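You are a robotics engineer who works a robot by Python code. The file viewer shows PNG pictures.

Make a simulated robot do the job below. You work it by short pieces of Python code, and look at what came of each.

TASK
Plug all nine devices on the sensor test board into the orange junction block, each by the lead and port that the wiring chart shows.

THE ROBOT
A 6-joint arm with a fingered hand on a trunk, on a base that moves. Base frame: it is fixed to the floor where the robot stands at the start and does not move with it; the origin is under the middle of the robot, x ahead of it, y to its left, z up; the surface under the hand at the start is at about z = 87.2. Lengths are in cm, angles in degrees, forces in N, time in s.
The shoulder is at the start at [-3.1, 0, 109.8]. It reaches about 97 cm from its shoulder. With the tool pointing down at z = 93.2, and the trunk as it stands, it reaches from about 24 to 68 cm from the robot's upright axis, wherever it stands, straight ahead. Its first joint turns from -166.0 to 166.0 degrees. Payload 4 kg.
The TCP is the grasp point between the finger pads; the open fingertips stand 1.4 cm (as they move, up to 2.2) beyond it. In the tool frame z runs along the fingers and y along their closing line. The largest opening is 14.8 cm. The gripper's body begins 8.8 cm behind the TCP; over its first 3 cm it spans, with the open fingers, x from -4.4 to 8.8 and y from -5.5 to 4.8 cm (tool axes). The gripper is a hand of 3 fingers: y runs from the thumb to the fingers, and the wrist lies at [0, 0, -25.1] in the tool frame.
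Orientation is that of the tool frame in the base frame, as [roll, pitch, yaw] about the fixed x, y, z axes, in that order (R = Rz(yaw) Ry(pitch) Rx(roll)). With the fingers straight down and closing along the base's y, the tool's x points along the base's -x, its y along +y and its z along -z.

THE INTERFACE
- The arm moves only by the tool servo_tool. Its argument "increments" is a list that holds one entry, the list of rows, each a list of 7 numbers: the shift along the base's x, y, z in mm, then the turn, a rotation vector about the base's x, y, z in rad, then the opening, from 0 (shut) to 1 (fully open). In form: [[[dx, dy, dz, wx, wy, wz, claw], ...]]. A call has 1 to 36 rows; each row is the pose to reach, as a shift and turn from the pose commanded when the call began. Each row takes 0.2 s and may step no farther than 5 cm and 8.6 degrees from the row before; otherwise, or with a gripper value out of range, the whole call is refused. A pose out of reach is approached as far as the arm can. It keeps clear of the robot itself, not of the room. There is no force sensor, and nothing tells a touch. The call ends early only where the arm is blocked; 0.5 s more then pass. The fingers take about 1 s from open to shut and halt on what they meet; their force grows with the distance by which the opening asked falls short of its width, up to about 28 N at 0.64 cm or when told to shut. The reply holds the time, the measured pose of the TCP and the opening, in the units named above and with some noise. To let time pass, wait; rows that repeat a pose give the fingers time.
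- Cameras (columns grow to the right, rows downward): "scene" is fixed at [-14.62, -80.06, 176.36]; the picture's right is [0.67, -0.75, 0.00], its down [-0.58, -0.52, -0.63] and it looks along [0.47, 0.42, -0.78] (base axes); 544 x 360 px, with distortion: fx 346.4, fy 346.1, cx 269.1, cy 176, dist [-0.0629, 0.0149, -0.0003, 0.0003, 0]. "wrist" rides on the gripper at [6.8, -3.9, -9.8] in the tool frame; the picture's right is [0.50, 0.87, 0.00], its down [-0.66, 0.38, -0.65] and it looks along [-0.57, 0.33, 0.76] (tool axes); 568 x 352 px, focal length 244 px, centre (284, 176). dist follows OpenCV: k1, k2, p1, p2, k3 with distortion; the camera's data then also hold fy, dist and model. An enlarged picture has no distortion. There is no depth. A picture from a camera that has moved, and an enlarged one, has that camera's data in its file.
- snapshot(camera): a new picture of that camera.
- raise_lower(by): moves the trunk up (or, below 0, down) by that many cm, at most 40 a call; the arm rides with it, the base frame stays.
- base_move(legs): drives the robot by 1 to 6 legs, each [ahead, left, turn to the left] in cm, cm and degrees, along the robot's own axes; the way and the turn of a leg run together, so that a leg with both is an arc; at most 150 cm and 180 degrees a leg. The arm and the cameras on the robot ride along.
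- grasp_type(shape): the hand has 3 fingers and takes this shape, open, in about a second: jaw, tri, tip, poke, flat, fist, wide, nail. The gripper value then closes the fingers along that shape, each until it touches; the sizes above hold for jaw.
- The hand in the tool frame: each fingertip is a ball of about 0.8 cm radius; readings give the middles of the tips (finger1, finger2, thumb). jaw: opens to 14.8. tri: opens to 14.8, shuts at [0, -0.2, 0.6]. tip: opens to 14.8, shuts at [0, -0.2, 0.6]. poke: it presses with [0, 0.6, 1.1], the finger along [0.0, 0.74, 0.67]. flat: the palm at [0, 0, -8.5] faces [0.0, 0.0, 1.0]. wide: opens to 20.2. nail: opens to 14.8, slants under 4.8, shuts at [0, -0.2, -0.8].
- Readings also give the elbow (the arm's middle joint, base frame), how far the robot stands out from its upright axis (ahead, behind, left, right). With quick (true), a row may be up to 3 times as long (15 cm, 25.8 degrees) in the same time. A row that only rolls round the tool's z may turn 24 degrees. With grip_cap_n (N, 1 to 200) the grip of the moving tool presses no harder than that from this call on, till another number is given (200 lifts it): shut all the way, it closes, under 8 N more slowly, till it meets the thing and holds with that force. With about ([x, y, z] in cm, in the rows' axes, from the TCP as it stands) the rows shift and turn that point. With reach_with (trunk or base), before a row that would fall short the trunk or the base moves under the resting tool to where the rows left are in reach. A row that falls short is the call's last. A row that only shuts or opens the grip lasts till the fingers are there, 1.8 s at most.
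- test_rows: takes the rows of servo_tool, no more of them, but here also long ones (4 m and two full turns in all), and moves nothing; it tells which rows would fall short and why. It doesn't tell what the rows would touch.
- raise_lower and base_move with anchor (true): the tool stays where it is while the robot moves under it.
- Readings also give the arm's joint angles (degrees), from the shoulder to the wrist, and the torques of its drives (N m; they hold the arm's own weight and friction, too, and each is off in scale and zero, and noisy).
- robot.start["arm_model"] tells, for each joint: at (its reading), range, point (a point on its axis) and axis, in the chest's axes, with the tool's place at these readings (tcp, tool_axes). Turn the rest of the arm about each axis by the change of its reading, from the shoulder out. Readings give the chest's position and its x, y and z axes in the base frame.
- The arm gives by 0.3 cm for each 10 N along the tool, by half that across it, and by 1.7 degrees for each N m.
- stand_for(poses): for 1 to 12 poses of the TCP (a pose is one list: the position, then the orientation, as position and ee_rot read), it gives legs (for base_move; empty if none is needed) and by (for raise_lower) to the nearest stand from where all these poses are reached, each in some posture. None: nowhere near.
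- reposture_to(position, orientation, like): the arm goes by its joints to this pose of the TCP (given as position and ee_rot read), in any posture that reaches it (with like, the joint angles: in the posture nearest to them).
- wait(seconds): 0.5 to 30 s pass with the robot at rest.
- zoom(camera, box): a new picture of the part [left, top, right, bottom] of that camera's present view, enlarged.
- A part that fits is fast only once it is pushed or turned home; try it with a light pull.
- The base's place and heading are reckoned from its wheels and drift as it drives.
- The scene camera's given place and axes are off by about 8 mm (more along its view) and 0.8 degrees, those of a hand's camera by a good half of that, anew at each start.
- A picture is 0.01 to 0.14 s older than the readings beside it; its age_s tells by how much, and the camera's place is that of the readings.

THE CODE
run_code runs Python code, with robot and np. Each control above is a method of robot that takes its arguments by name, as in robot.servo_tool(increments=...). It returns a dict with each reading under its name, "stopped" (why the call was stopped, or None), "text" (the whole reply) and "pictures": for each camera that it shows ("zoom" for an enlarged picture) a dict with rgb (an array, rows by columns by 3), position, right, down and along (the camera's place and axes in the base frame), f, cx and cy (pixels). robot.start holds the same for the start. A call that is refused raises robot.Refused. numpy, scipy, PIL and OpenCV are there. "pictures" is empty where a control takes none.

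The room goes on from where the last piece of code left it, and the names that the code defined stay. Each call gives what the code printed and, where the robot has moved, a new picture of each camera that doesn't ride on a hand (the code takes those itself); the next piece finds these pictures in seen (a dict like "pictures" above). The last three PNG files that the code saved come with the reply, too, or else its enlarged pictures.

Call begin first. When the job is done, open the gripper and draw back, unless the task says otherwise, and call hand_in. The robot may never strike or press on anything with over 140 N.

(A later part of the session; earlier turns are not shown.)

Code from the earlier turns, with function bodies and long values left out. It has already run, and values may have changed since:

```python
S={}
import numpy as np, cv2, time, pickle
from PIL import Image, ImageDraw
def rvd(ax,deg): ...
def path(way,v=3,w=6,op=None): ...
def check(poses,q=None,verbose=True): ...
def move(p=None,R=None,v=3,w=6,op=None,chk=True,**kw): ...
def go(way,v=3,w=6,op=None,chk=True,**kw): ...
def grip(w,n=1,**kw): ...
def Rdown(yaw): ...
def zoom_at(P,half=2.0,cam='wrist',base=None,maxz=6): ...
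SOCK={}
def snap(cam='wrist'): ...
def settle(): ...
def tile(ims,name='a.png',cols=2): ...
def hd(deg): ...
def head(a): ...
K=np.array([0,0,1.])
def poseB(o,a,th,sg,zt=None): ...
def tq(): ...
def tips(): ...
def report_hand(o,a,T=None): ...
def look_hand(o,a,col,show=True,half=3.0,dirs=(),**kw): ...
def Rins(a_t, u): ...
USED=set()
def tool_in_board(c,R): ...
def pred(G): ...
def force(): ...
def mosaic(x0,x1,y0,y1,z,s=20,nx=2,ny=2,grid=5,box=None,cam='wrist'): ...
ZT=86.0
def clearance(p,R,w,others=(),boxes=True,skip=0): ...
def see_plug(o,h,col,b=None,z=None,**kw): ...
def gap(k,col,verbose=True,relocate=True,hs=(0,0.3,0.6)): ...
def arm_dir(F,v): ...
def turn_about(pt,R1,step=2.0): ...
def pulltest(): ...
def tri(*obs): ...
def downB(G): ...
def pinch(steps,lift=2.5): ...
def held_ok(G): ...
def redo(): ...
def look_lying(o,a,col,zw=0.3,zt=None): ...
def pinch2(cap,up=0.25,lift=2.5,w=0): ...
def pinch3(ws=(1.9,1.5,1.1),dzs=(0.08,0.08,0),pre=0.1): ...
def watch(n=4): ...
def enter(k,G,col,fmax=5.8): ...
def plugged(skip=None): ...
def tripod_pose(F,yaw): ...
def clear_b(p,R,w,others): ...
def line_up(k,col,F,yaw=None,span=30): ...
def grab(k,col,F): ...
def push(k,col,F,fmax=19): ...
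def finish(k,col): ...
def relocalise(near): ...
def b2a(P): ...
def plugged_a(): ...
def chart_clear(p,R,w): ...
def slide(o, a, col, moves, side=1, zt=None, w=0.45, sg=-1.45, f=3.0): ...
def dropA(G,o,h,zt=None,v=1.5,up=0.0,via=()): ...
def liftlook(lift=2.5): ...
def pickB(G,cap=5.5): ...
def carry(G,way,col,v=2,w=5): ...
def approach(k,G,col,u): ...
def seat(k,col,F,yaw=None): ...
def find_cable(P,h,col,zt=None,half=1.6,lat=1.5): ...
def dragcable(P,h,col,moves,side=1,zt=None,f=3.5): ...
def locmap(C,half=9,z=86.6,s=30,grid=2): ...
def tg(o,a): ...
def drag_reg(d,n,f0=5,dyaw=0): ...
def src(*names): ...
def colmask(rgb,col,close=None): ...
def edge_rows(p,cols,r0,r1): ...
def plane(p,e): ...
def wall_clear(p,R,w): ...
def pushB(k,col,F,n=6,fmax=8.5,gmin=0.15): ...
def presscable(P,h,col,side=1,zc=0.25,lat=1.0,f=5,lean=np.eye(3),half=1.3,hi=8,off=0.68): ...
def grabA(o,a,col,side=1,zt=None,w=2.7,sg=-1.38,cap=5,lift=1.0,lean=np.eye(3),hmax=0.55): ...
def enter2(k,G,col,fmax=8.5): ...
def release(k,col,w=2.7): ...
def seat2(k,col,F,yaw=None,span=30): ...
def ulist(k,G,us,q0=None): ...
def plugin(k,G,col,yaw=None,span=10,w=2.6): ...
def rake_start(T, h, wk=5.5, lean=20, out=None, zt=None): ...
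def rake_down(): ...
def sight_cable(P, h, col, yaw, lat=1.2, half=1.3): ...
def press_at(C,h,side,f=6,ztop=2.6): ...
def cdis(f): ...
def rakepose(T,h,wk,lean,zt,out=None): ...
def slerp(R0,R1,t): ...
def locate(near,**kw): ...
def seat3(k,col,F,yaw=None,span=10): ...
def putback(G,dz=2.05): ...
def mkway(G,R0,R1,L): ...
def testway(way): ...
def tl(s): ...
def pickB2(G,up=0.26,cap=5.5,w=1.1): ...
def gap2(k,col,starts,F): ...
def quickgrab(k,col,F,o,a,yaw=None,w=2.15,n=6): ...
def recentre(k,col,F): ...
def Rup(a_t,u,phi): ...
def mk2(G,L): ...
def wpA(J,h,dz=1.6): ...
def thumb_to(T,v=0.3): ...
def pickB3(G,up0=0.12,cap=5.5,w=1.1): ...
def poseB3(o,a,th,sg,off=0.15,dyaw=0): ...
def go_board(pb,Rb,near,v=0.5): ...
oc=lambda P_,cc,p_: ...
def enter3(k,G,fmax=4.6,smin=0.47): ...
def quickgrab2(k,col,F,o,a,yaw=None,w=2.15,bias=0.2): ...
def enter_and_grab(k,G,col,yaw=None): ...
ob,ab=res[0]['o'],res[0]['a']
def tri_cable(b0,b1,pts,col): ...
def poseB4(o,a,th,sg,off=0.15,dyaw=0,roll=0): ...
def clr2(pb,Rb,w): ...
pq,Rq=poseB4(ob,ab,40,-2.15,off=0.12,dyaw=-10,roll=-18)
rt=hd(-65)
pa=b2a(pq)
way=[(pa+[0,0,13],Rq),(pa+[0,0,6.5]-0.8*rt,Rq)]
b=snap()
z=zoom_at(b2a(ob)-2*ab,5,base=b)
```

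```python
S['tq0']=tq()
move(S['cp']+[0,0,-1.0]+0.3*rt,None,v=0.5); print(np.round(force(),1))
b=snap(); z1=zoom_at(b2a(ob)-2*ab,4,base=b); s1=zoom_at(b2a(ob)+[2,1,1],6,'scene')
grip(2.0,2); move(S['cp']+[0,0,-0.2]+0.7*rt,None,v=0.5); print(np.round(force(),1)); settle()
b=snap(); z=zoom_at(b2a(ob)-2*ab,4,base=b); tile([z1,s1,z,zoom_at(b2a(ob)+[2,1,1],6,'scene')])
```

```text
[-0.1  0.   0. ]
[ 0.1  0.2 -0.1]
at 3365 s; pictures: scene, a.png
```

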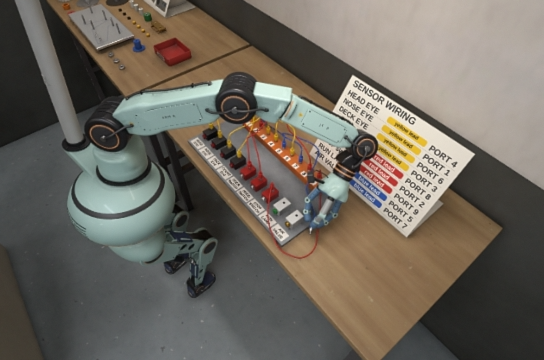

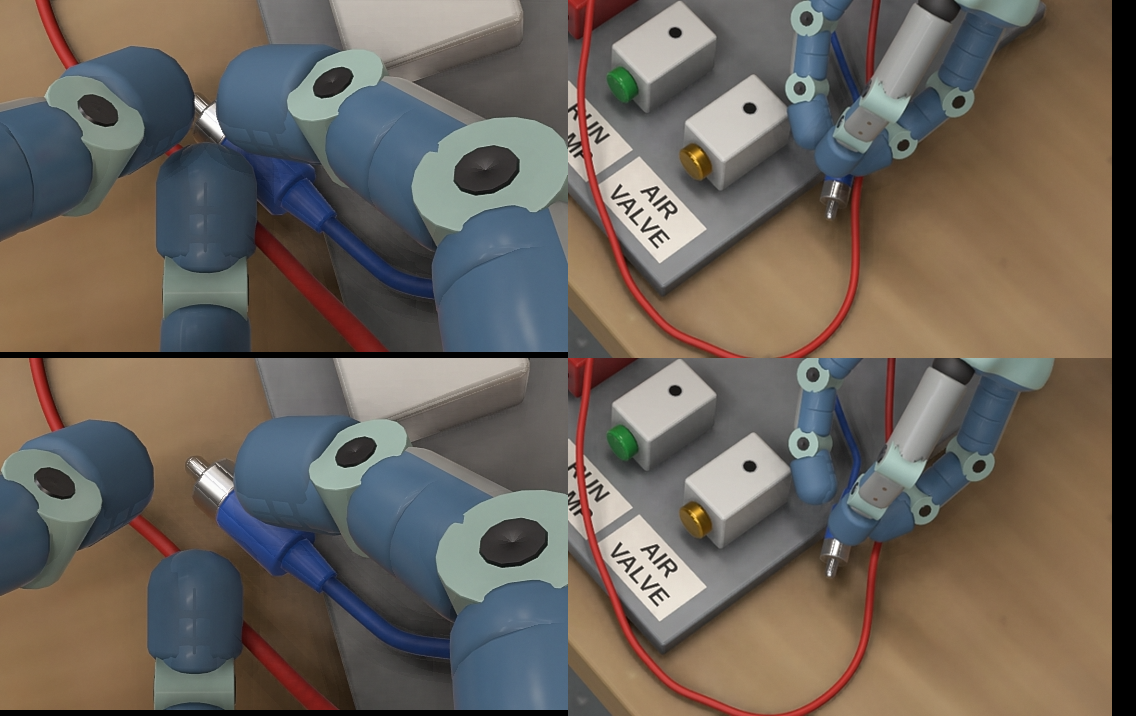

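```python
grip(2.4,2); settle()
c,Rc=locate('D9',verbose=False); tp,tR=tool_in_board(c,Rc)
ot=tR.T@(ob-tp); at=tR.T@ab; upt=tR.T@K
pr=lambda o,a:[(o-ot)@upt*1.0,(a-at)@upt*1.0]
G=look_hand(ot,at,'b',show=False,prior=pr,dirs=[rvd(upt,5)@at,rvd(upt,-5)@at])
o2=tp+tR@G['o']; a2=tR@G['a']; print(o2,head(a2),a2[2],G['nin'],G['nall'],ob,head(ab))
pq,Rq=poseB4(o2,a2,40,-2.15,off=0.15,dyaw=-10,roll=-18); print(pq,tp,clearance(pq-S['boff'],Rq,2.3))
tile([G['im']])
```

```text
[ 30.765 -55.597  87.106] -154.29874295488693 -0.1909179001175437 76 80 [ 30.774 -55.577  87.105] -155.1883339931157
[ 32.532 -55.102  88.626] [ 32.585 -55.223  90.608] {'board': 0.26, 'blk': 0.31}
at 3366 s; pictures: scene, a.png
```

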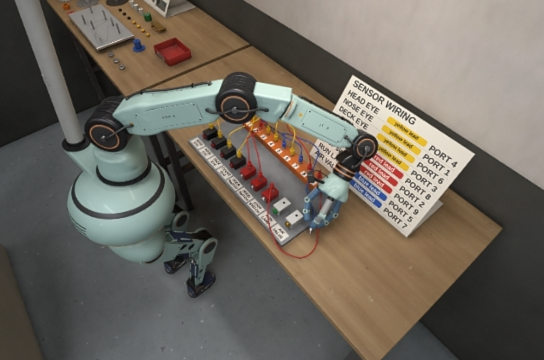

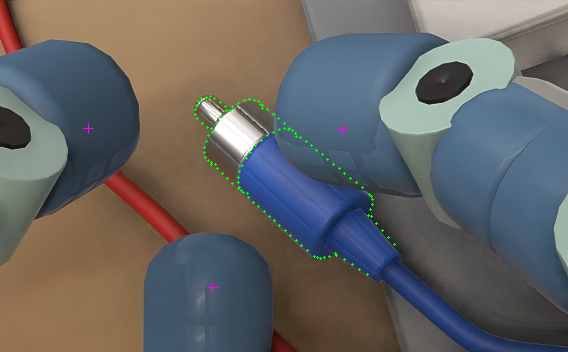

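```python
S['tq0']=tq()
go_board(pq+[0,0,0.9],Rq,'D9'); print(np.round(force(),1))
go_board(pq+[0,0,0.3],Rq,'D9'); print(np.round(force(),1))
go_board(pq+[0,0,0.0],Rq,'D9'); print(np.round(force(),1)); settle()
c,Rc=locate('D9',verbose=False); tp,tR=tool_in_board(c,Rc)
ot=tR.T@(o2-tp); at=tR.T@a2; upt=tR.T@K
G=look_hand(ot,at,'b',show=True,prior=pr,dirs=[rvd(upt,5)@at,rvd(upt,-5)@at])
print(tp-pq,tp+tR@G['o']-o2,G['nin'],G['nall'])
tile([G['im'],zoom_at(b2a(ob)+[2,1,1],6,'scene')])
```

```text
err [0.05 0.07 0.04] [-0.  -0.1  0. ]
[ 1.2 -0.9  0.2]
err [ 0.01 -0.08 -0.11] [ 0.  -0.1 -0. ]
[ 2.3 -1.   0.5]
err [ 0.   -0.02  0.03] [-0.  -0.2  0. ]
[ 2.  -1.4  0.6]
inl 75 82 plug o [-0.323 -0.354  2.335] a [-0.16  -0.628  0.762] tilt 40.4 | tips s [-2.509 -1.893 -0.357] dist [1.575 1.694 2.416]
[-0.001 -0.023  0.02 ] [ 0.005  0.026 -0.003] 75 82
at 3372 s; pictures: scene, a.png
```

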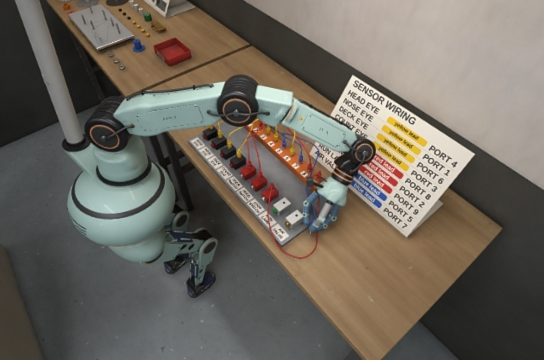

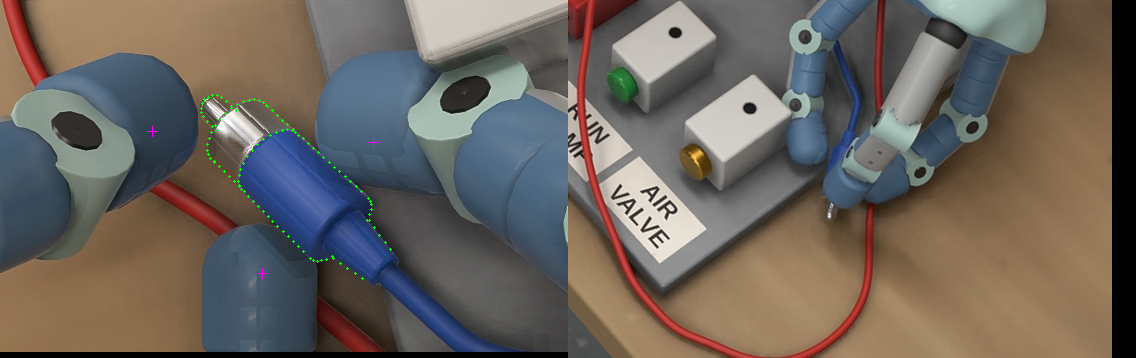

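```python
S['pk']=dict(th=40,sg=-2.15,w=2.4,zt=ZT,col='b',dyaw=-10)
grip(1.1,2,grip_cap_n=3); print(S['r']['grip_width'],tips().ravel(),np.round(force(),1))
move(S['cp']+[0,0,0.5],None,v=0.5); grip(1.1,1,grip_cap_n=5.5); print(S['r']['grip_width'],tips().ravel(),np.round(force(),1))
G=liftlook(1.5)
tile([G['im'],G['b'],zoom_at(b2a(ob)+[2,1,1],7,'scene')])
```

```text
1.21 [ 1.36  0.75  0.59 -1.3   0.56  0.63  0.02 -1.24  0.52] [ 0.3  0.  -0.1]
1.0 [ 1.34  0.72  0.71 -1.32  0.62  0.7  -0.01 -1.36  0.63] [ 0.   0.  -0.2]
   up 1.08 [ 1.3   0.76  0.54 -1.28  0.75  0.5  -0.01 -1.36  0.63]
inl 53 56 spread 0.04 plug o [-0.174 -0.51   2.431] a [-0.081 -0.638  0.766] tilt 40.0 | tips s [-2.378 -2.193 -0.85 ] dist [1.307 1.315 1.808]
   held: s -2.29 off 0.25 colour 1.00
at 3376 s; pictures: scene, a.png
```

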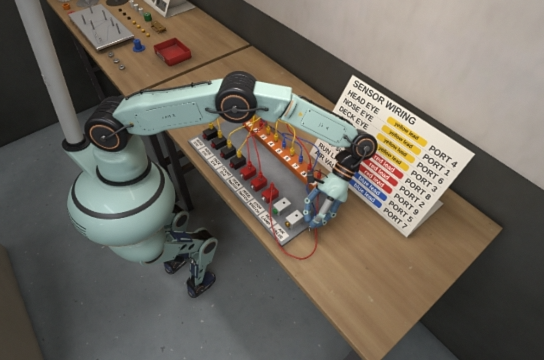

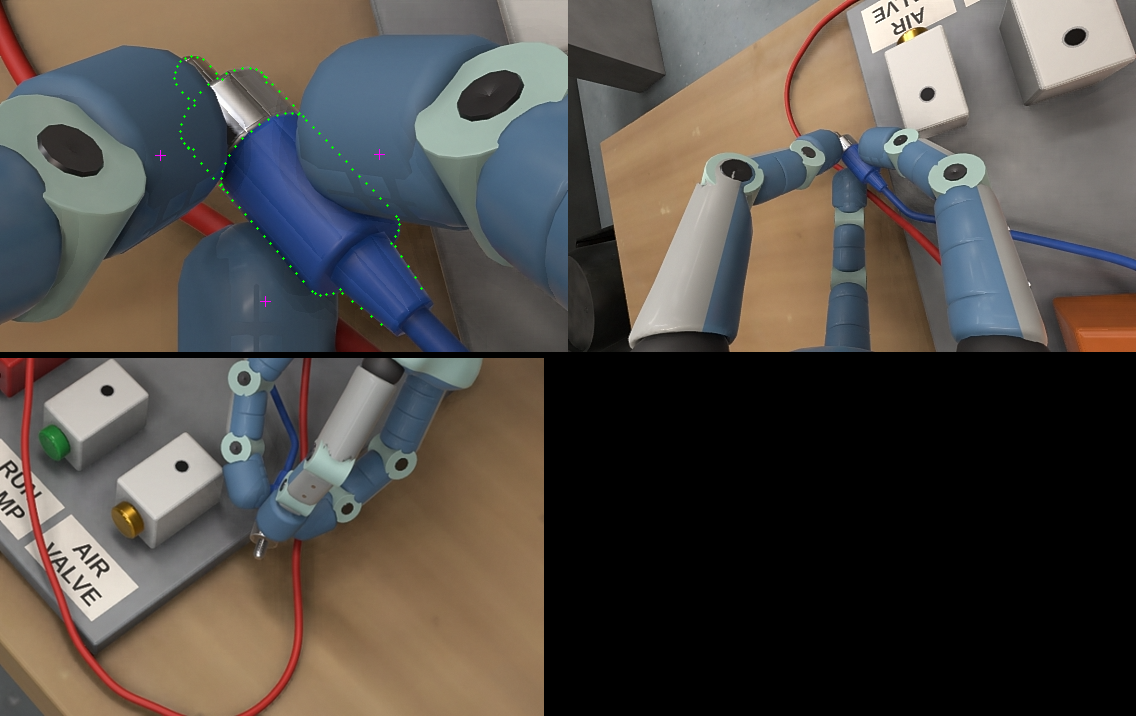

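```python
print(np.round(S['p']+S['R']@G['o'],2),head(S['R']@G['a']))
L=[([31.5,-55,93],-157,22),([31.5,-53.5,95],-157,40),([31,-52,95.5],-156,58),([30.3,-51,95],-155,75),([30,-50.5,94.2],-155,90)]
way=mk2(G,L)
for p,R in way:
    cl=clearance(p,R,1.1,plugged_a()); print(np.round(p,1),min(cl.values()),chart_clear(p,R,1.1))
print(testway(way))
print(check(path(way,2,5)))
```

```text
[ 29.96 -55.76  89.37] -160.21889139039496
[ 33.  -54.4  94.9] 3.69 11.49
[ 32.4 -53.2  97.3] 6.01 17.91
[ 31.2 -52.   98. ] 6.53 20.49
[ 29.8 -51.3  97.4] 5.61 22.64
[ 29.  -51.1  96.4] 4.36 23.67
every row is in reach
fingertips at the last pose, as now bent (base frame): [[29.3, -49.2, 96.6], [30.6, -51.5, 96.4], [28.5, -51.0, 95.2]]
every row is in reach
fingertips at the last pose, as now bent (base frame): [[29.3, -49.2, 96.6], [30.6, -51.5, 96.4], [28.5, -51.0, 95.2]]
check: worst 0.0 jump 5.6 q end [  84.   46.    0.   78.   42.   83. -131.]
(np.float64(2.86809568045392e-08), np.float64(5.590270700828768), array([  84.203,   46.499,    0.   ,   77.725,   42.328,   82.912, -130.755]))
at 3376 s; pictures: scene
```

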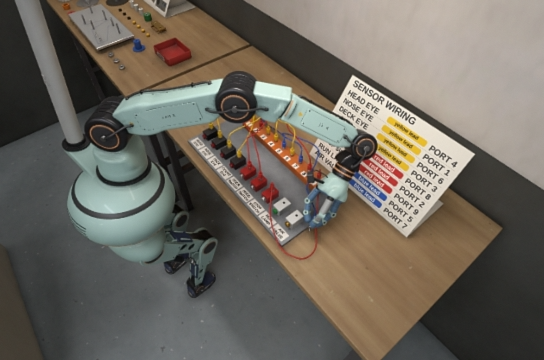

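```python
G=carry(G,way[:3],'b',v=1.2,w=4)
tile([G['im'],G['b'],zoom_at(S['p']+[4,2,0],14,'scene')])
```

```text
tilt 41 45 50   held: s -2.27 off 0.24 colour 1.00
  tilt 42 45 52   held: s -2.23 off 0.23 colour 1.00
  tilt 43 50 53   held: s -2.27 off 0.34 colour 1.00
at 3382 s; pictures: scene, a.png
```

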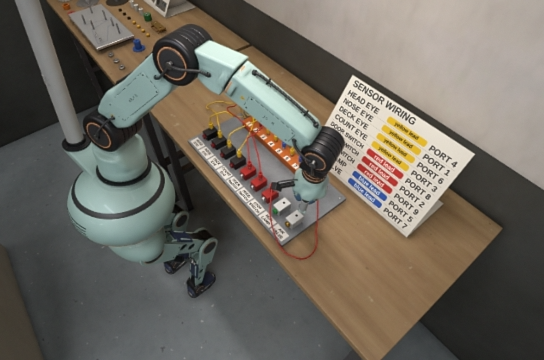

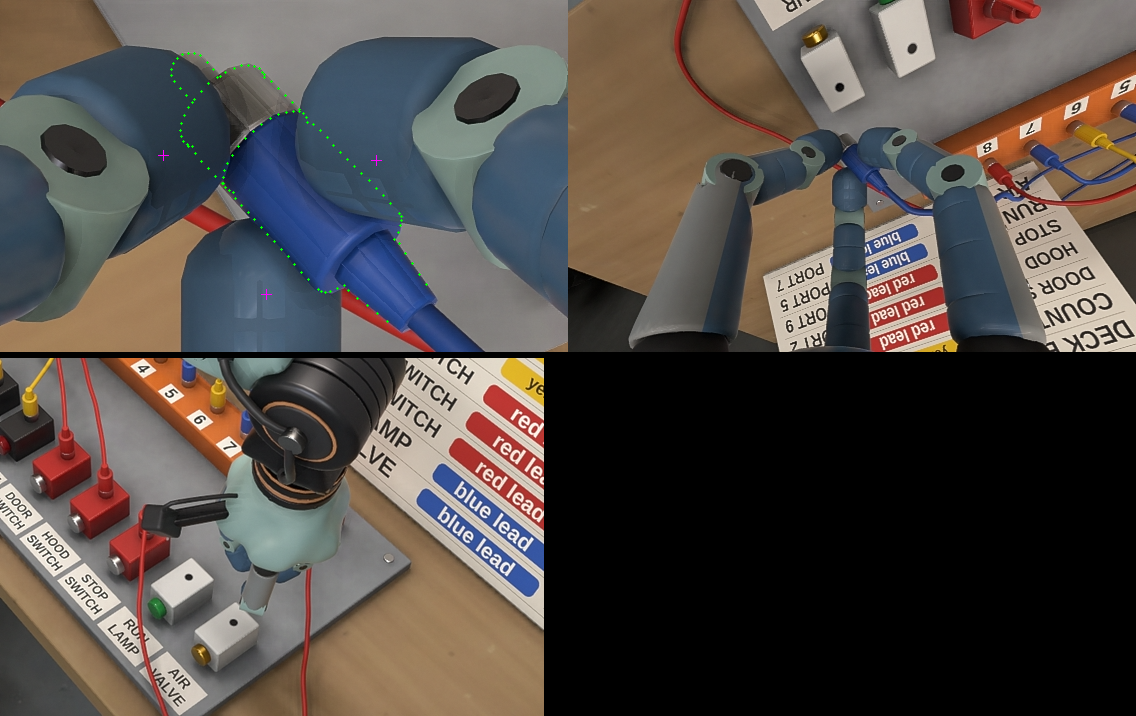

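```python
L=[([28.8,-51.8,95],-156,64),([29.5,-51,94.5],-155,78),([30.3,-50.4,93.6],-155,90)]
way=mk2(G,L); print(check(path(way,2,5)))
G=carry(G,way,'b',v=1.0,w=4)
tile([G['im'],G['b'],zoom_at(S['p']+[4,2,0],14,'scene')])
```

```text
check: worst 0.0 jump 5.9 q end [  85.   48.    0.   78.   45.   83. -133.]
(np.float64(5.374582306225111e-13), np.float64(5.891349669861285), array([  84.974,   47.785,    0.   ,   78.44 ,   45.458,   83.441, -133.345]))
  tilt 44 46 52   held: s -2.20 off 0.26 colour 1.00
  tilt 45 49 54   held: s -2.21 off 0.30 colour 1.00
  tilt 46 44 50   held: s -2.20 off 0.26 colour 1.00
at 3388 s; pictures: scene, a.png
```

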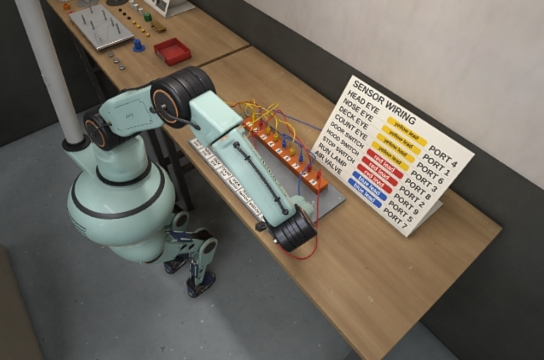

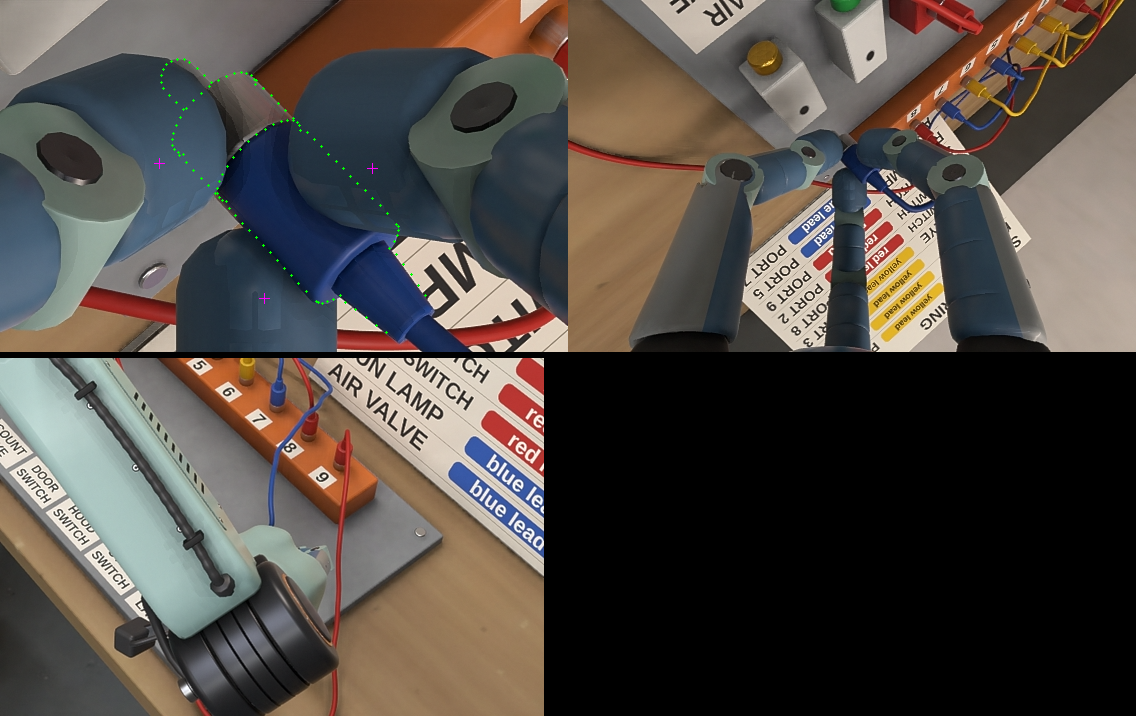

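```python
G=approach('D9',G,'b',-155); print(S['r']['grip_width'],tips().ravel())
tile([G['im'],G['b']])
```

```text
rings ['D9', 'D8'] labels ['P9', 'P8'] 34 rot [-0.02 -0.04  0.02] shift [-0.06  0.11  0.  ] res 0.3
inl 48 52 spread 0.0 plug o [-0.083 -0.66   2.338] a [-0.034 -0.72   0.694] tilt 46.1 | tips s [-2.291 -2.139 -0.683] dist [1.234 1.237 1.717]
  seat [0.164 0.412 2.952] tip [0.163 0.421 2.202] axis [-0.002  0.011 -1.   ]
rings ['D9', 'D8'] labels ['P9', 'P8'] 30 rot [-0.03 -0.04 -0.05] shift [-0.07  0.15 -0.04] res 0.2
inl 44 50 spread 0.06 plug o [-0.157 -0.692  2.286] a [-0.067 -0.73   0.68 ] tilt 47.1 | tips s [-2.317 -2.085 -0.649] dist [1.227 1.227 1.67 ]
  seat [-0.01  -0.104  2.005] tip [-0.011 -0.133  1.255] axis [-0.002 -0.039 -0.999]
rings ['D8'] labels ['D9', 'P8', 'P7'] 71 rot [ 0.03  0.   -0.13] shift [-0.07  0.1  -0.08] res 0.3
inl 48 51 spread 0.1 plug o [-0.102 -0.671  2.321] a [-0.042 -0.723  0.689] tilt 46.4 | tips s [-2.296 -2.124 -0.671] dist [1.232 1.234 1.701]
  seat [-0.047  0.05   1.334] tip [-0.049  0.04   0.584] axis [-0.004 -0.013 -1.   ]
   held: s -2.21 off 0.29 colour 1.00
1.07 [ 1.19  0.75  0.56 -1.21  0.7   0.61 -0.01 -1.36  0.63]
at 3392 s; pictures: scene, a.png
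```

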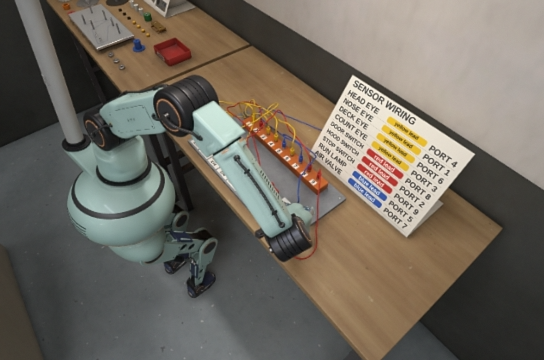

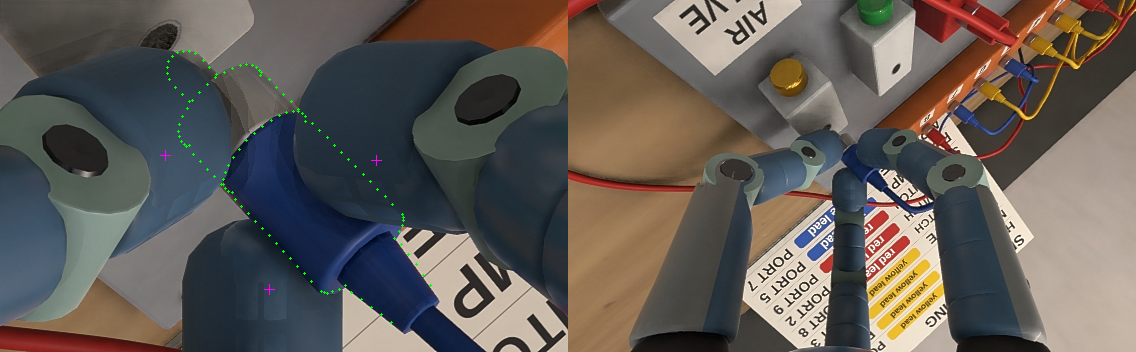

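```python
r_=enter3('D9',G)
F=gap('D9','b',hs=(0.4,0.7)); report_hand(F['ot'],F['at']); print(np.round(force(),1),S['r']['grip_width'])
tile([F['im'],S['locb']])
```

```text
start [-0.05  0.04] 1.33
   [-0.04 -0.04] 0.68 [0.4 0.1 1.2]
   [ 0.05 -0.05] 0.6 [ 0.  -0.1  2.7]
   [ 0.02 -0.08] 0.49 [ 0.1 -0.5  3.4]
   [ 0.03 -0.08] 0.42 [ 0.5 -0.3  4.2]
rings ['D8'] labels ['D9', 'P8', 'P7'] 72 rot [-0.02 -0.05 -0.15] shift [-0.01  0.12 -0.  ] res 0.3
gap D9 [0.01 0.03 0.63] axis [-0.02 -0.03 -1.  ] inl 45 49 [(0.63, 45), (0.65, 44)]
plug o [-0.073 -0.614  2.234] a [-0.05  -0.736  0.675] tilt 47.6 | tips s [-2.197 -2.006 -0.536] dist [1.196 1.277 1.687]
[ 0.5 -0.3  4.2] 1.06
at 3395 s; pictures: scene, a.png
```

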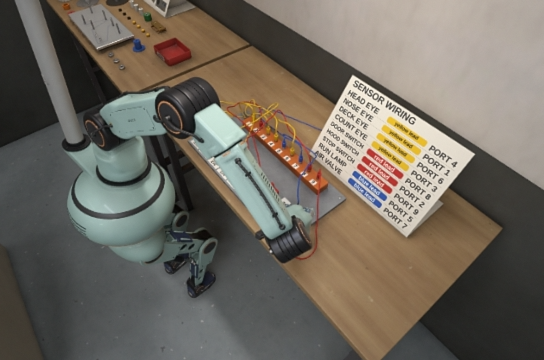

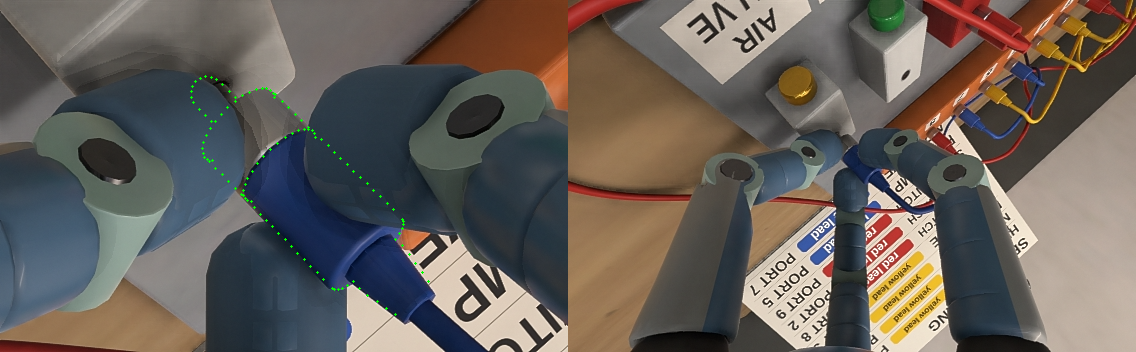

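```python
F=pushB('D9','b',F,n=3,fmax=11,gmin=0.38)
report_hand(F['ot'],F['at']); print(np.round(force(),1),S['r']['grip_width'],F['gap'])
tile([F['im'],S['locb']])
```

```text
[-0.1 -0.6  6.1] gap 0.55 [ 0.02 -0.03] 44 tipz [2.7  2.68 1.1 ] s 2.13 w 1.06
[ 0.7 -0.2  6.8] gap 0.52 [ 0.03 -0.03] 41 tipz [2.65 2.62 1.05] s 2.11 w 1.06
[-0.2  0.1  7.6] gap 0.50 [ 0.   -0.02] 45 tipz [2.62 2.38 1.01] s 2.00 w 1.07
plug o [-0.041 -0.554  2.211] a [-0.046 -0.721  0.691] tilt 46.3 | tips s [-2.138 -1.864 -0.512] dist [1.171 1.319 1.699]
[-0.2  0.1  7.6] 1.07 0.49538985599555474
at 3397 s; pictures: scene, a.png
```

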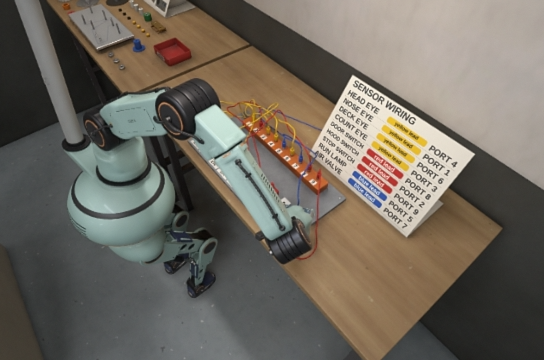

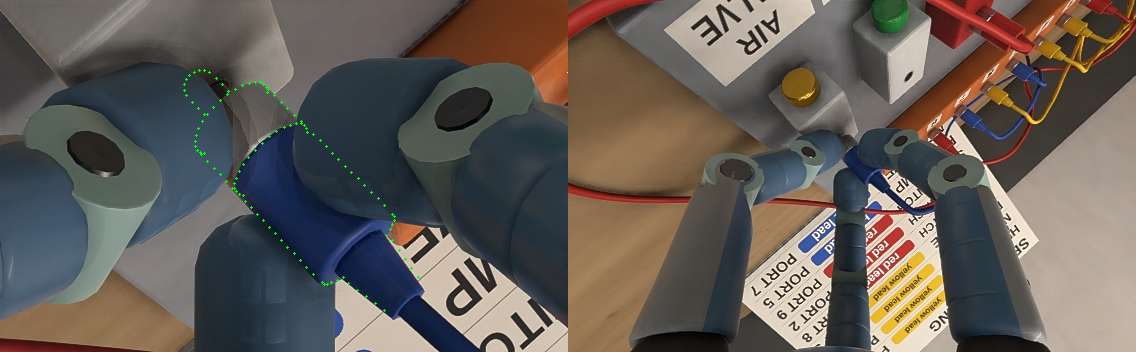

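```python
F=pushB('D9','b',F,n=1,fmax=11,gmin=0.38)
report_hand(F['ot'],F['at']); print(np.round(force(),1),S['r']['grip_width'],F['gap'])
tile([F['im'],S['locb']])
```

```text
[-0.4  0.6  9.3] gap 0.43 [0.01 0.01] 45 tipz [2.55 2.48 0.94] s 2.08 w 1.07
plug o [-0.003 -0.533  2.22 ] a [-0.026 -0.714  0.7  ] tilt 45.6 | tips s [-2.109 -2.058 -0.523] dist [1.174 1.126 1.714]
[-0.4  0.6  9.3] 1.07 0.4342459640003682
at 3397 s; pictures: scene, a.png
```

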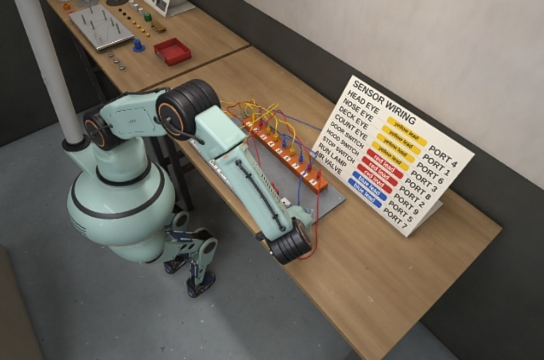

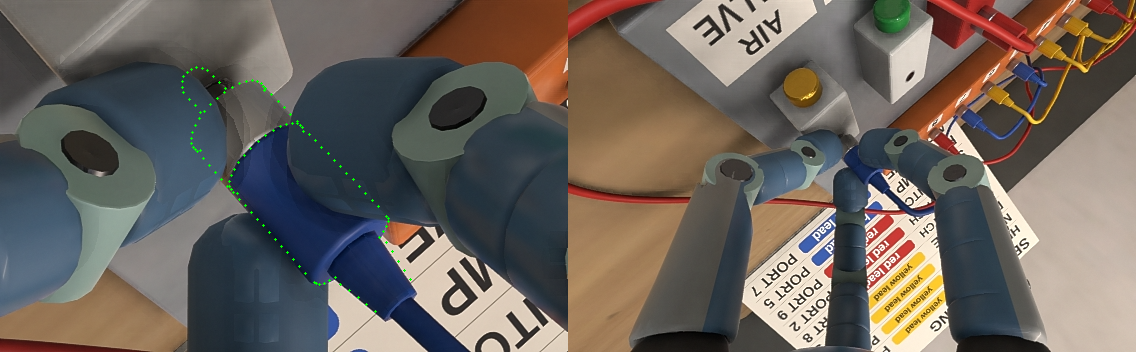

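```python
F=pushB('D9','b',F,n=1,fmax=11.5,gmin=0.3)
print(np.round(force(),1),F['gap'])
tile([F['im'],S['locb']])
```

```text
[-0.2  0.3 11.4] gap 0.37 [0.03 0.01] 46 tipz [2.45 2.29 0.84] s 2.00 w 1.07
[-0.2  0.3 11.4] 0.371193180070037
at 3398 s; pictures: scene, a.png
```

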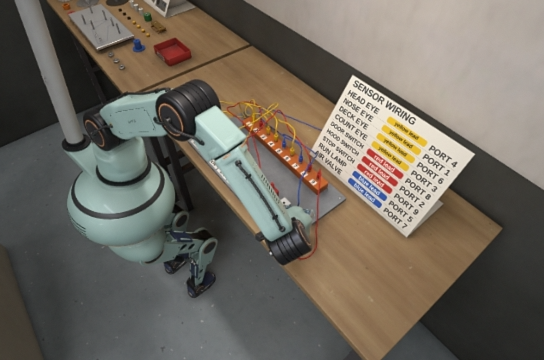

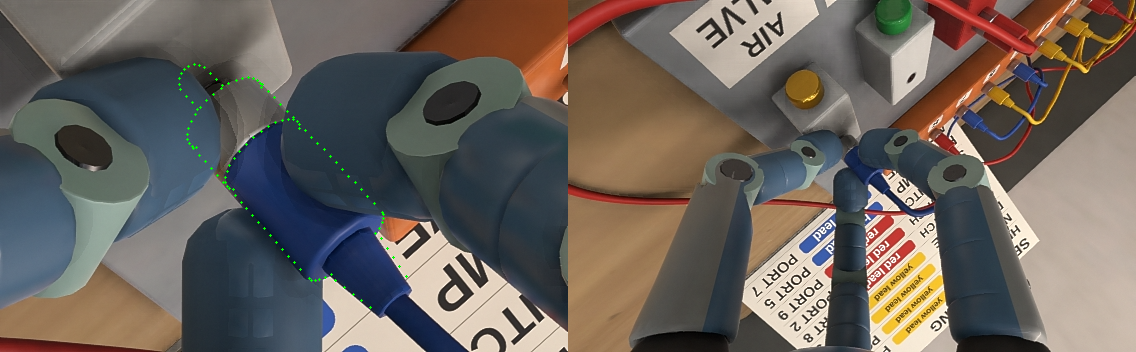

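```python
move(S['cp']+[0,0,0.2],None); print(np.round(force(),1))
F=release('D9','b',w=2.6); print(np.round(force(),1))
tile([F['im'],S['locb']])
```

```text
[-0.4  0.7  7.3]
rings ['D8'] labels ['D9', 'P8', 'P7'] 62 rot [ 0.06  0.11 -0.05] shift [ 0.01  0.16 -0.01] res 0.3
gap D9 [0.09 0.01 0.35] axis [-0.18 -0.02 -0.98] inl 66 83 [(0.35, 64), (0.4, 61), (0.35, 66)]
[1.8 1.4 6.5]
at 3403 s; pictures: scene, a.png
```

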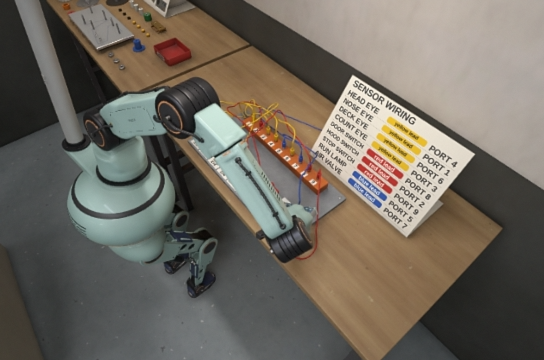

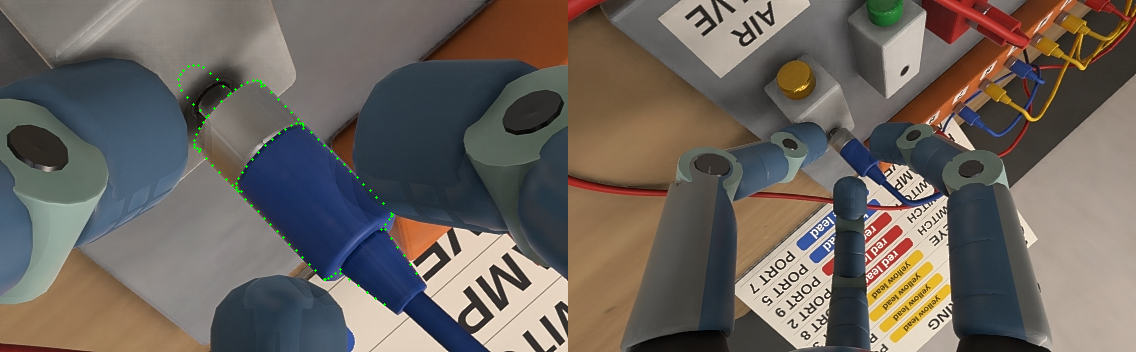

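```python
move(S['cp']+[0,0,0.35],None)
F=seat3('D9','b',F,yaw=30,span=15)
tile([F['im'],S['locb']])
```

```text
yaw 25 clear 0.5
rings ['D8'] labels ['D9', 'P9', 'P8'] 42 rot [ 0.08 -0.07  0.04] shift [0.18 0.27 0.01] res 0.2
gap D9 [ 0.07 -0.    0.34] axis [-0.13  0.02 -0.99] inl 66 80 [(0.33, 65), (0.34, 66), (0.31, 62), (0.34, 66)]
   in tool [-0.14 -0.42  0.67] [0.   0.06 1.  ]
grab 1.84 [ 1.11  0.46  0.35 -1.1   0.58  0.4  -0.02 -1.37  0.31]
gap D9 [-0.07 -0.03  0.45] axis [ 0.11  0.05 -0.99] inl 25 33 [(0.45, 25), (0.44, 25), (0.45, 24), (0.45, 25)]
   centre [-0.29 -0.12  2.49]
push [(0.03, 3.6), (0.07, 7.8), (0.16, 8.7), (0.06, 10.9), (0.54, 9.5), (0.49, 12.5), (0.54, 15.9), (0.63, 18.3), (0.69, 22.4)] [-1.3  1.8 22.4] [ 0.11  0.07 -0.81]
rings ['D8'] labels ['D9', 'P9', 'P8'] 47 rot [ 0.07 -0.05  0.04] shift [0.05 0.2  0.01] res 0.2
gap D9 [-0.03  0.02  0.24] axis [ 0.09 -0.06 -0.99] inl 24 27 [(0.01, 19), (0.24, 20), (0.9, 14), (0.24, 24), (0.23, 19)]
pull True [(0.03, 15.1), (0.09, 10.8), (0.13, 6.8), (0.25, 2.6), (0.25, 1.9), (0.27, 0.0), (0.3, -2.2), (0.31, -7.8)]
  back [-0.7  2.5  2.7] 0.19
rings ['D8'] labels ['D9', 'P9', 'P8'] 37 rot [ 0.07 -0.03  0.05] shift [ 0.09  0.21 -0.04] res 0.2
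gap D9 [-0.    0.01 -0.23] axis [-0.1   0.1  -0.99] inl 53 66 [(-0.23, 53), (-0.24, 52), (-0.24, 52)]
NOT DONE D9
at 3424 s; pictures: scene, a.png
```

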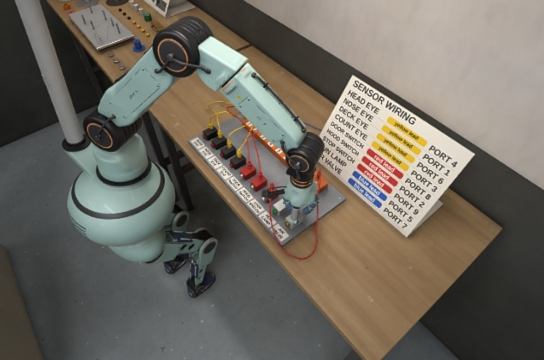

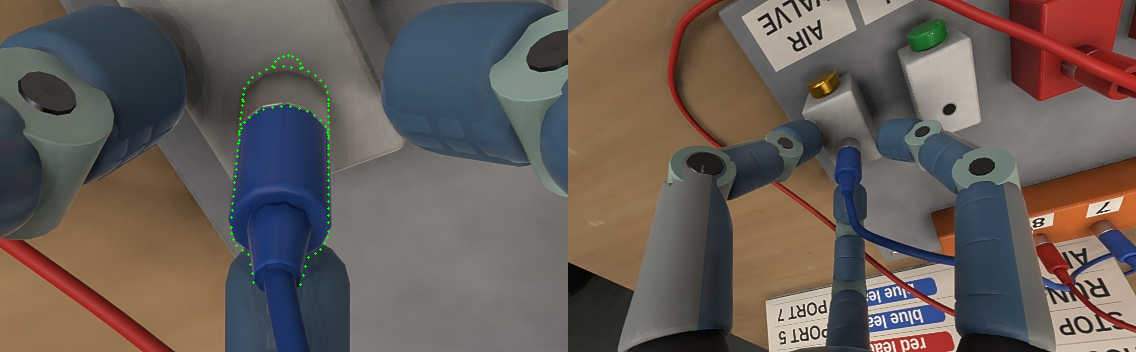

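```python
move(S['cp']+[0,0,9],None,v=1,op=4.5)
R=Rins([0,-.72,.69],-150); P=b2a(SOCK['D9'])+[-7.5,-3,7.5]
way=[(P+[0,0,4],R),(P,R)]
print([min(clearance(p,R_,6,plugged_a()).values()) for p,R_ in way]); print(check(path(way,3,6,8)))
go(way,v=2,op=8); settle()
F=gap('D9','b',hs=(0,0.3)); tile([F['im'],F['z'],S['locb']])
```

```text
[10.14, 6.76]
check: worst 0.0 jump 7.5 q end [  92.   52.    0.   71.   45.   91. -139.]
(np.float64(7.533027648803597e-10), np.float64(7.482572877117931), array([  91.847,   51.518,    0.   ,   71.328,   44.667,   90.934, -138.787]))
rings ['D8'] labels ['D9', 'P9', 'P8'] 74 rot [ 0.02 -0.05 -0.06] shift [ 0.07  0.06 -0.11] res 0.3
gap D9 [ 0.01 -0.   -0.1 ] axis [-0.09 -0.   -1.  ] inl 68 78 [(-0.1, 65), (-0.11, 62), (-0.1, 68), (-0.1, 65)]
at 3429 s; pictures: scene, a.png
```

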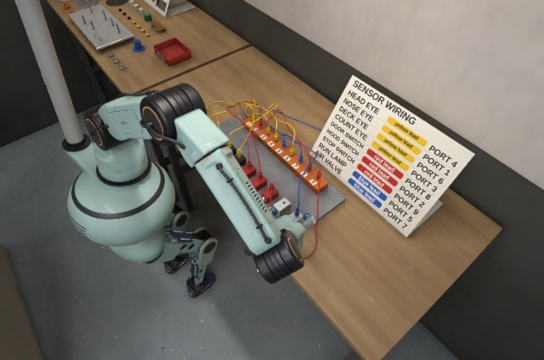

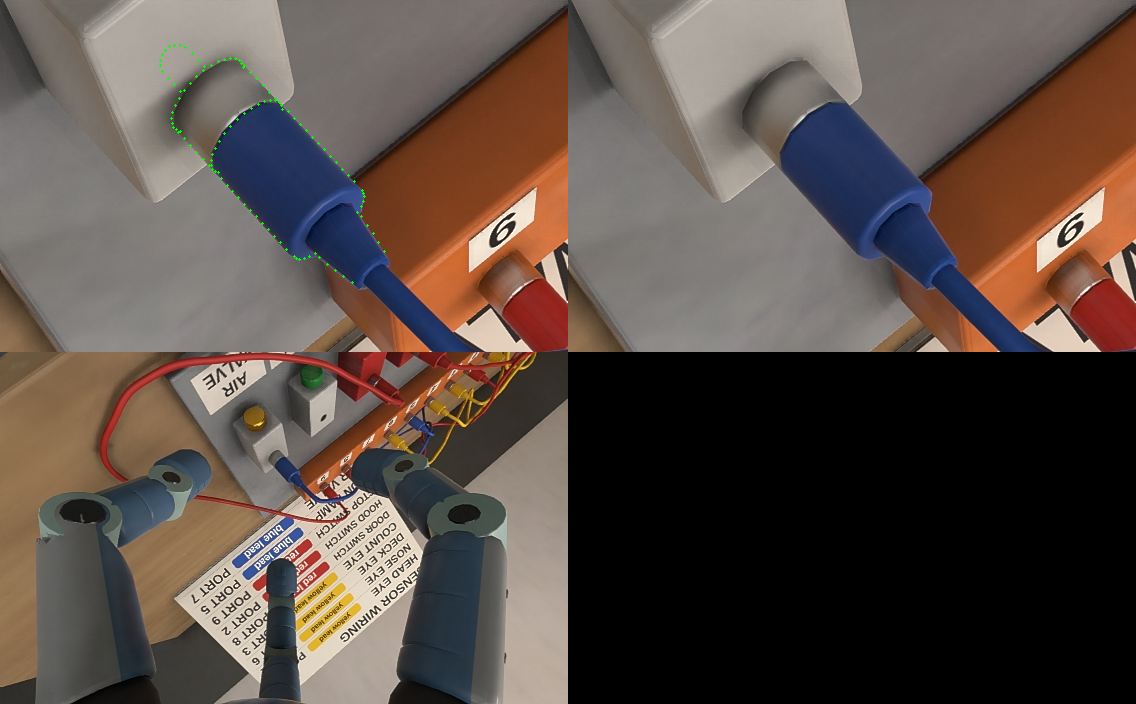

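```python
USED.add('D9')
way=[(S['cp']+[0,0,10],S['cR']),(np.array([35,-38,114.]),Rdown(40)),(np.array([50,-24,114.]),Rdown(60)),(np.array([60,-16,112.]),Rdown(65))]
print([chart_clear(p,R,14.8) for p,R in way]); print(check(path(way,4,7,14.8)))
go(way,v=4,w=7,op=14.8); settle()
m=mosaic(50,88,-44,2,86.6,s=20,nx=2,ny=2,grid=2)
```

```text
[27.53, 18.13, 14.73, 14.81]
check: worst 0.0 jump 7.5 q end [ 18.  15.   0.  83.   3.  74. -85.]
(np.float64(1.3067020949051641e-09), np.float64(7.539942529266156), array([ 18.355,  14.605,   0.   ,  82.655,   2.895,  74.335, -85.372]))
at 3434 s; pictures: scene, 7939_zoom.png, 7940_zoom.png, 7941_zoom.png
```

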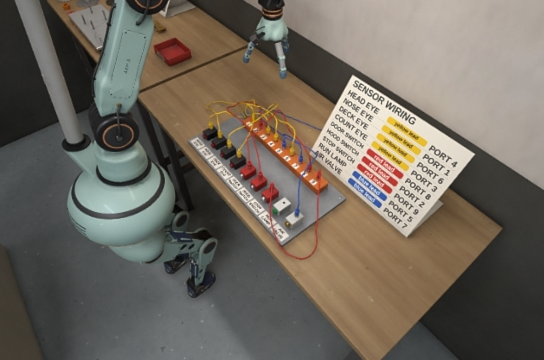

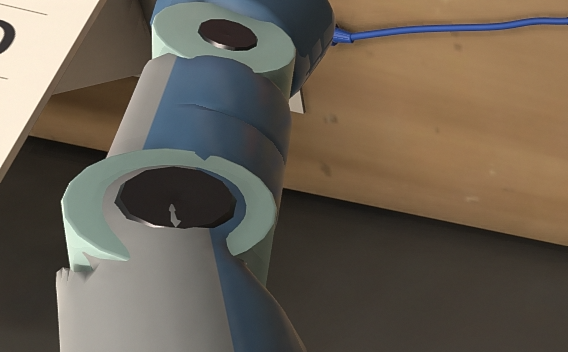

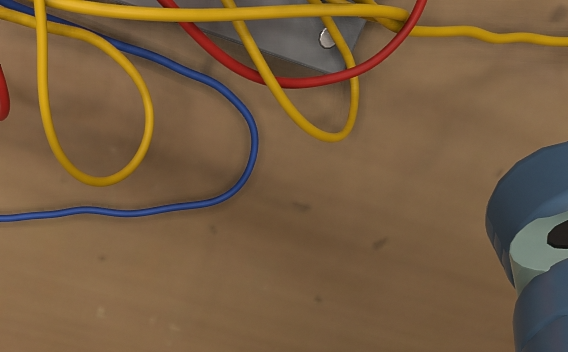

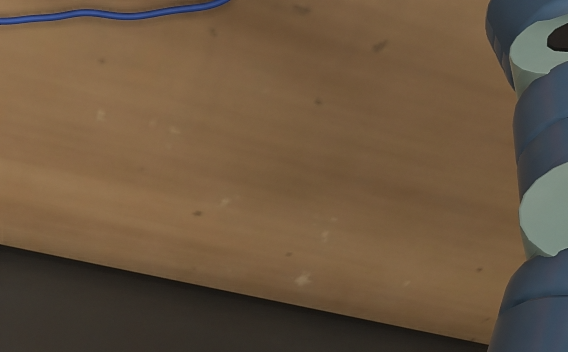

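```python
src('mosaic'); src('chart_clear'); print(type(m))
move([62,-21,110],Rdown(60),op=14.8); settle(); print(chart_clear(S['p'],S['R'],14.8))
m=mosaic(46,84,-46,0,86.6,s=22,nx=2,ny=2,grid=2)
if isinstance(m,np.ndarray): Image.fromarray(m).save('m.png')
else: m.save('m.png')
tile([snap(),zoom_at([58,-28,90],20,'scene')])
```

```text
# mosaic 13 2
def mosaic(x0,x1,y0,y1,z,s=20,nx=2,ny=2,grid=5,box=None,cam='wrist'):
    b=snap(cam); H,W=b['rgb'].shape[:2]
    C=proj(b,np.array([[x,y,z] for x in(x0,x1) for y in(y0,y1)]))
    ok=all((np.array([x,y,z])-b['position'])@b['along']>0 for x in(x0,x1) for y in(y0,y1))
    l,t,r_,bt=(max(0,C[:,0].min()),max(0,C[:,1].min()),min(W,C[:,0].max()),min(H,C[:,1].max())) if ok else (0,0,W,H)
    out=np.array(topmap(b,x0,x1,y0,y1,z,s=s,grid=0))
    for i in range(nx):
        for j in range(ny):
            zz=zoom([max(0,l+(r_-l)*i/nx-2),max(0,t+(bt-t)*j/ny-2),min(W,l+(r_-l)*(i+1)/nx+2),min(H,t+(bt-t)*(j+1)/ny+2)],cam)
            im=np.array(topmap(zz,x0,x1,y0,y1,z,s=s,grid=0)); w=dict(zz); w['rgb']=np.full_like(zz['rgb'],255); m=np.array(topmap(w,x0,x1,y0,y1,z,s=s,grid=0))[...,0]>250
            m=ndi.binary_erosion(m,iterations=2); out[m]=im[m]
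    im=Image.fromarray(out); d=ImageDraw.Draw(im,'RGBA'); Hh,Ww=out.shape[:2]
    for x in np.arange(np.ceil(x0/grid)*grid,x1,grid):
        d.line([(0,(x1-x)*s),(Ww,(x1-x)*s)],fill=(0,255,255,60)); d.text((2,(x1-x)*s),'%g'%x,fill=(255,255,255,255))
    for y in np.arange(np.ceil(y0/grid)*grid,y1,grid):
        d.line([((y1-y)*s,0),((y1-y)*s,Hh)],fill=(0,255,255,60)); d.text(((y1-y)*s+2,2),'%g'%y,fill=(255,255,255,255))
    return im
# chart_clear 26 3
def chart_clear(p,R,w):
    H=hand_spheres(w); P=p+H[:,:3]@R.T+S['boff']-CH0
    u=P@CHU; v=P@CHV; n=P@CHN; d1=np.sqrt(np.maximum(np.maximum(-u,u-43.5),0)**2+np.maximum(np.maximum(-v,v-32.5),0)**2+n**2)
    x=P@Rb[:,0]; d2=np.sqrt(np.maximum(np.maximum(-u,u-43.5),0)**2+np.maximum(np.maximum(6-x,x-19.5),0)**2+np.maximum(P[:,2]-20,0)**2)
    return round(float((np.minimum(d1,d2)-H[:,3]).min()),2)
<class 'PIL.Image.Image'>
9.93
at 3435 s; pictures: scene, m.png, a.png
```

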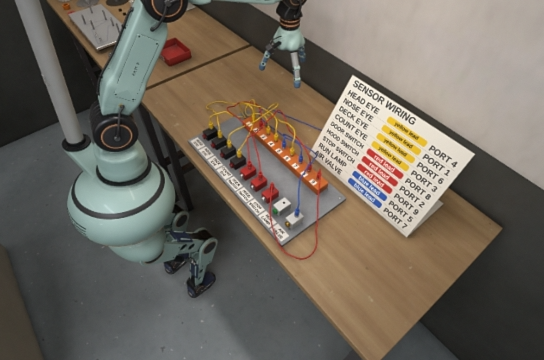

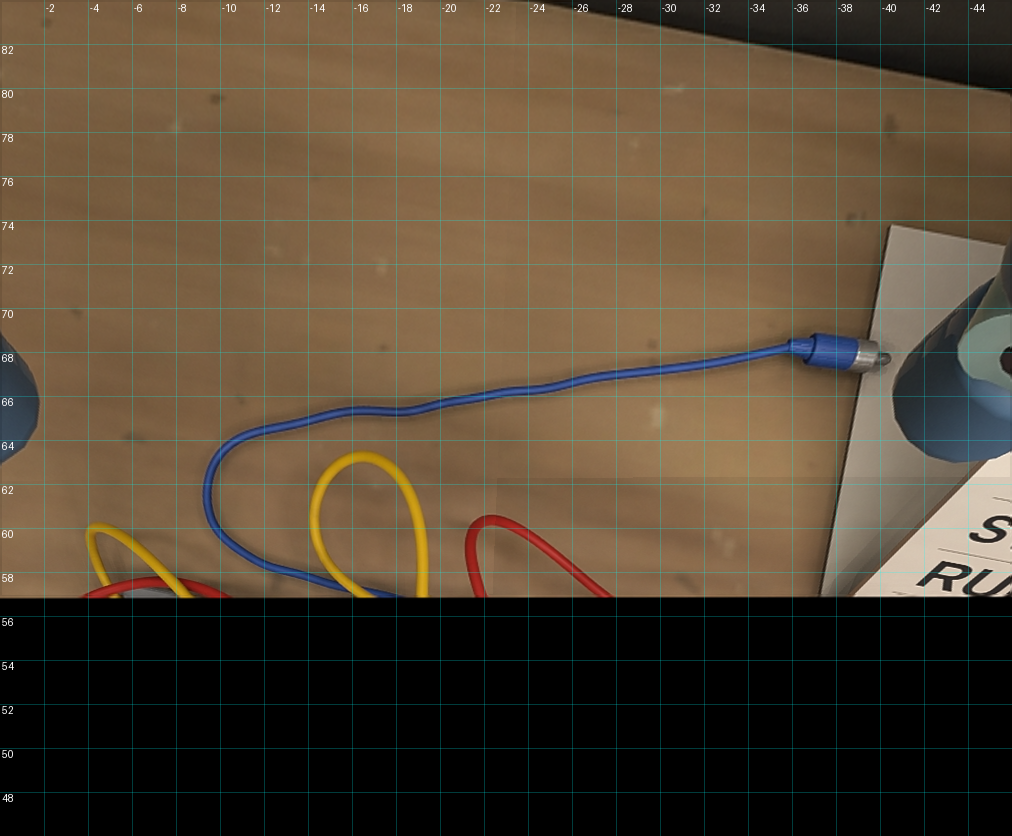

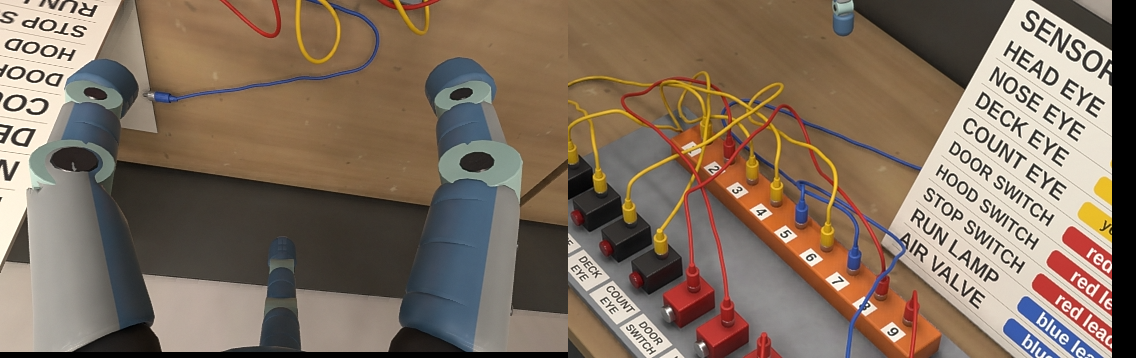

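```python
Fp=see_plug([67.8,-39.8],-97,'b')
o3,a3=Fp['o'],Fp['a']
for dy in(-8,8):
    p,R=poseB(o3,rvd(K,dy)@a3,39,-2.15,None)
    print(dy,np.round(p,1),chart_clear(p,R,2.7),chart_clear(p+[0,0,3],R,2.7),wall_clear(p,R,2.7) if 'wall_clear' in globals() else None)
    way=[(p+[0,12,14],R),(p+[0,4,4],R),(p,R)]; print(check(path(way,3,7,3)))
tile([Fp['im'],zoom_at([66,-42,92],14)])
```

```text
plug [ 67.76 -39.46  86.67] head -98.0 inl 98 112
-8 [ 68.3 -37.5  87.8] -0.96 -0.96 9.38
check: worst 0.0 jump 7.2 q end [ 15.  59.   0.  58. -55.  67. -62.]
(np.float64(6.694440430993579e-09), np.float64(7.218666404583579), array([ 15.222,  58.944,   0.   ,  58.074, -54.616,  67.094, -61.976]))
8 [ 67.8 -37.4  87.8] -0.97 -0.97 13.25
check: worst 0.0 jump 7.5 q end [ 16.  50.   0.  78. -68.  50. -57.]
(np.float64(4.43323342940015e-11), np.float64(7.456125862139928), array([ 16.057,  50.03 ,   0.   ,  78.027, -68.177,  50.328, -57.212]))
at 3435 s; pictures: a.png
```

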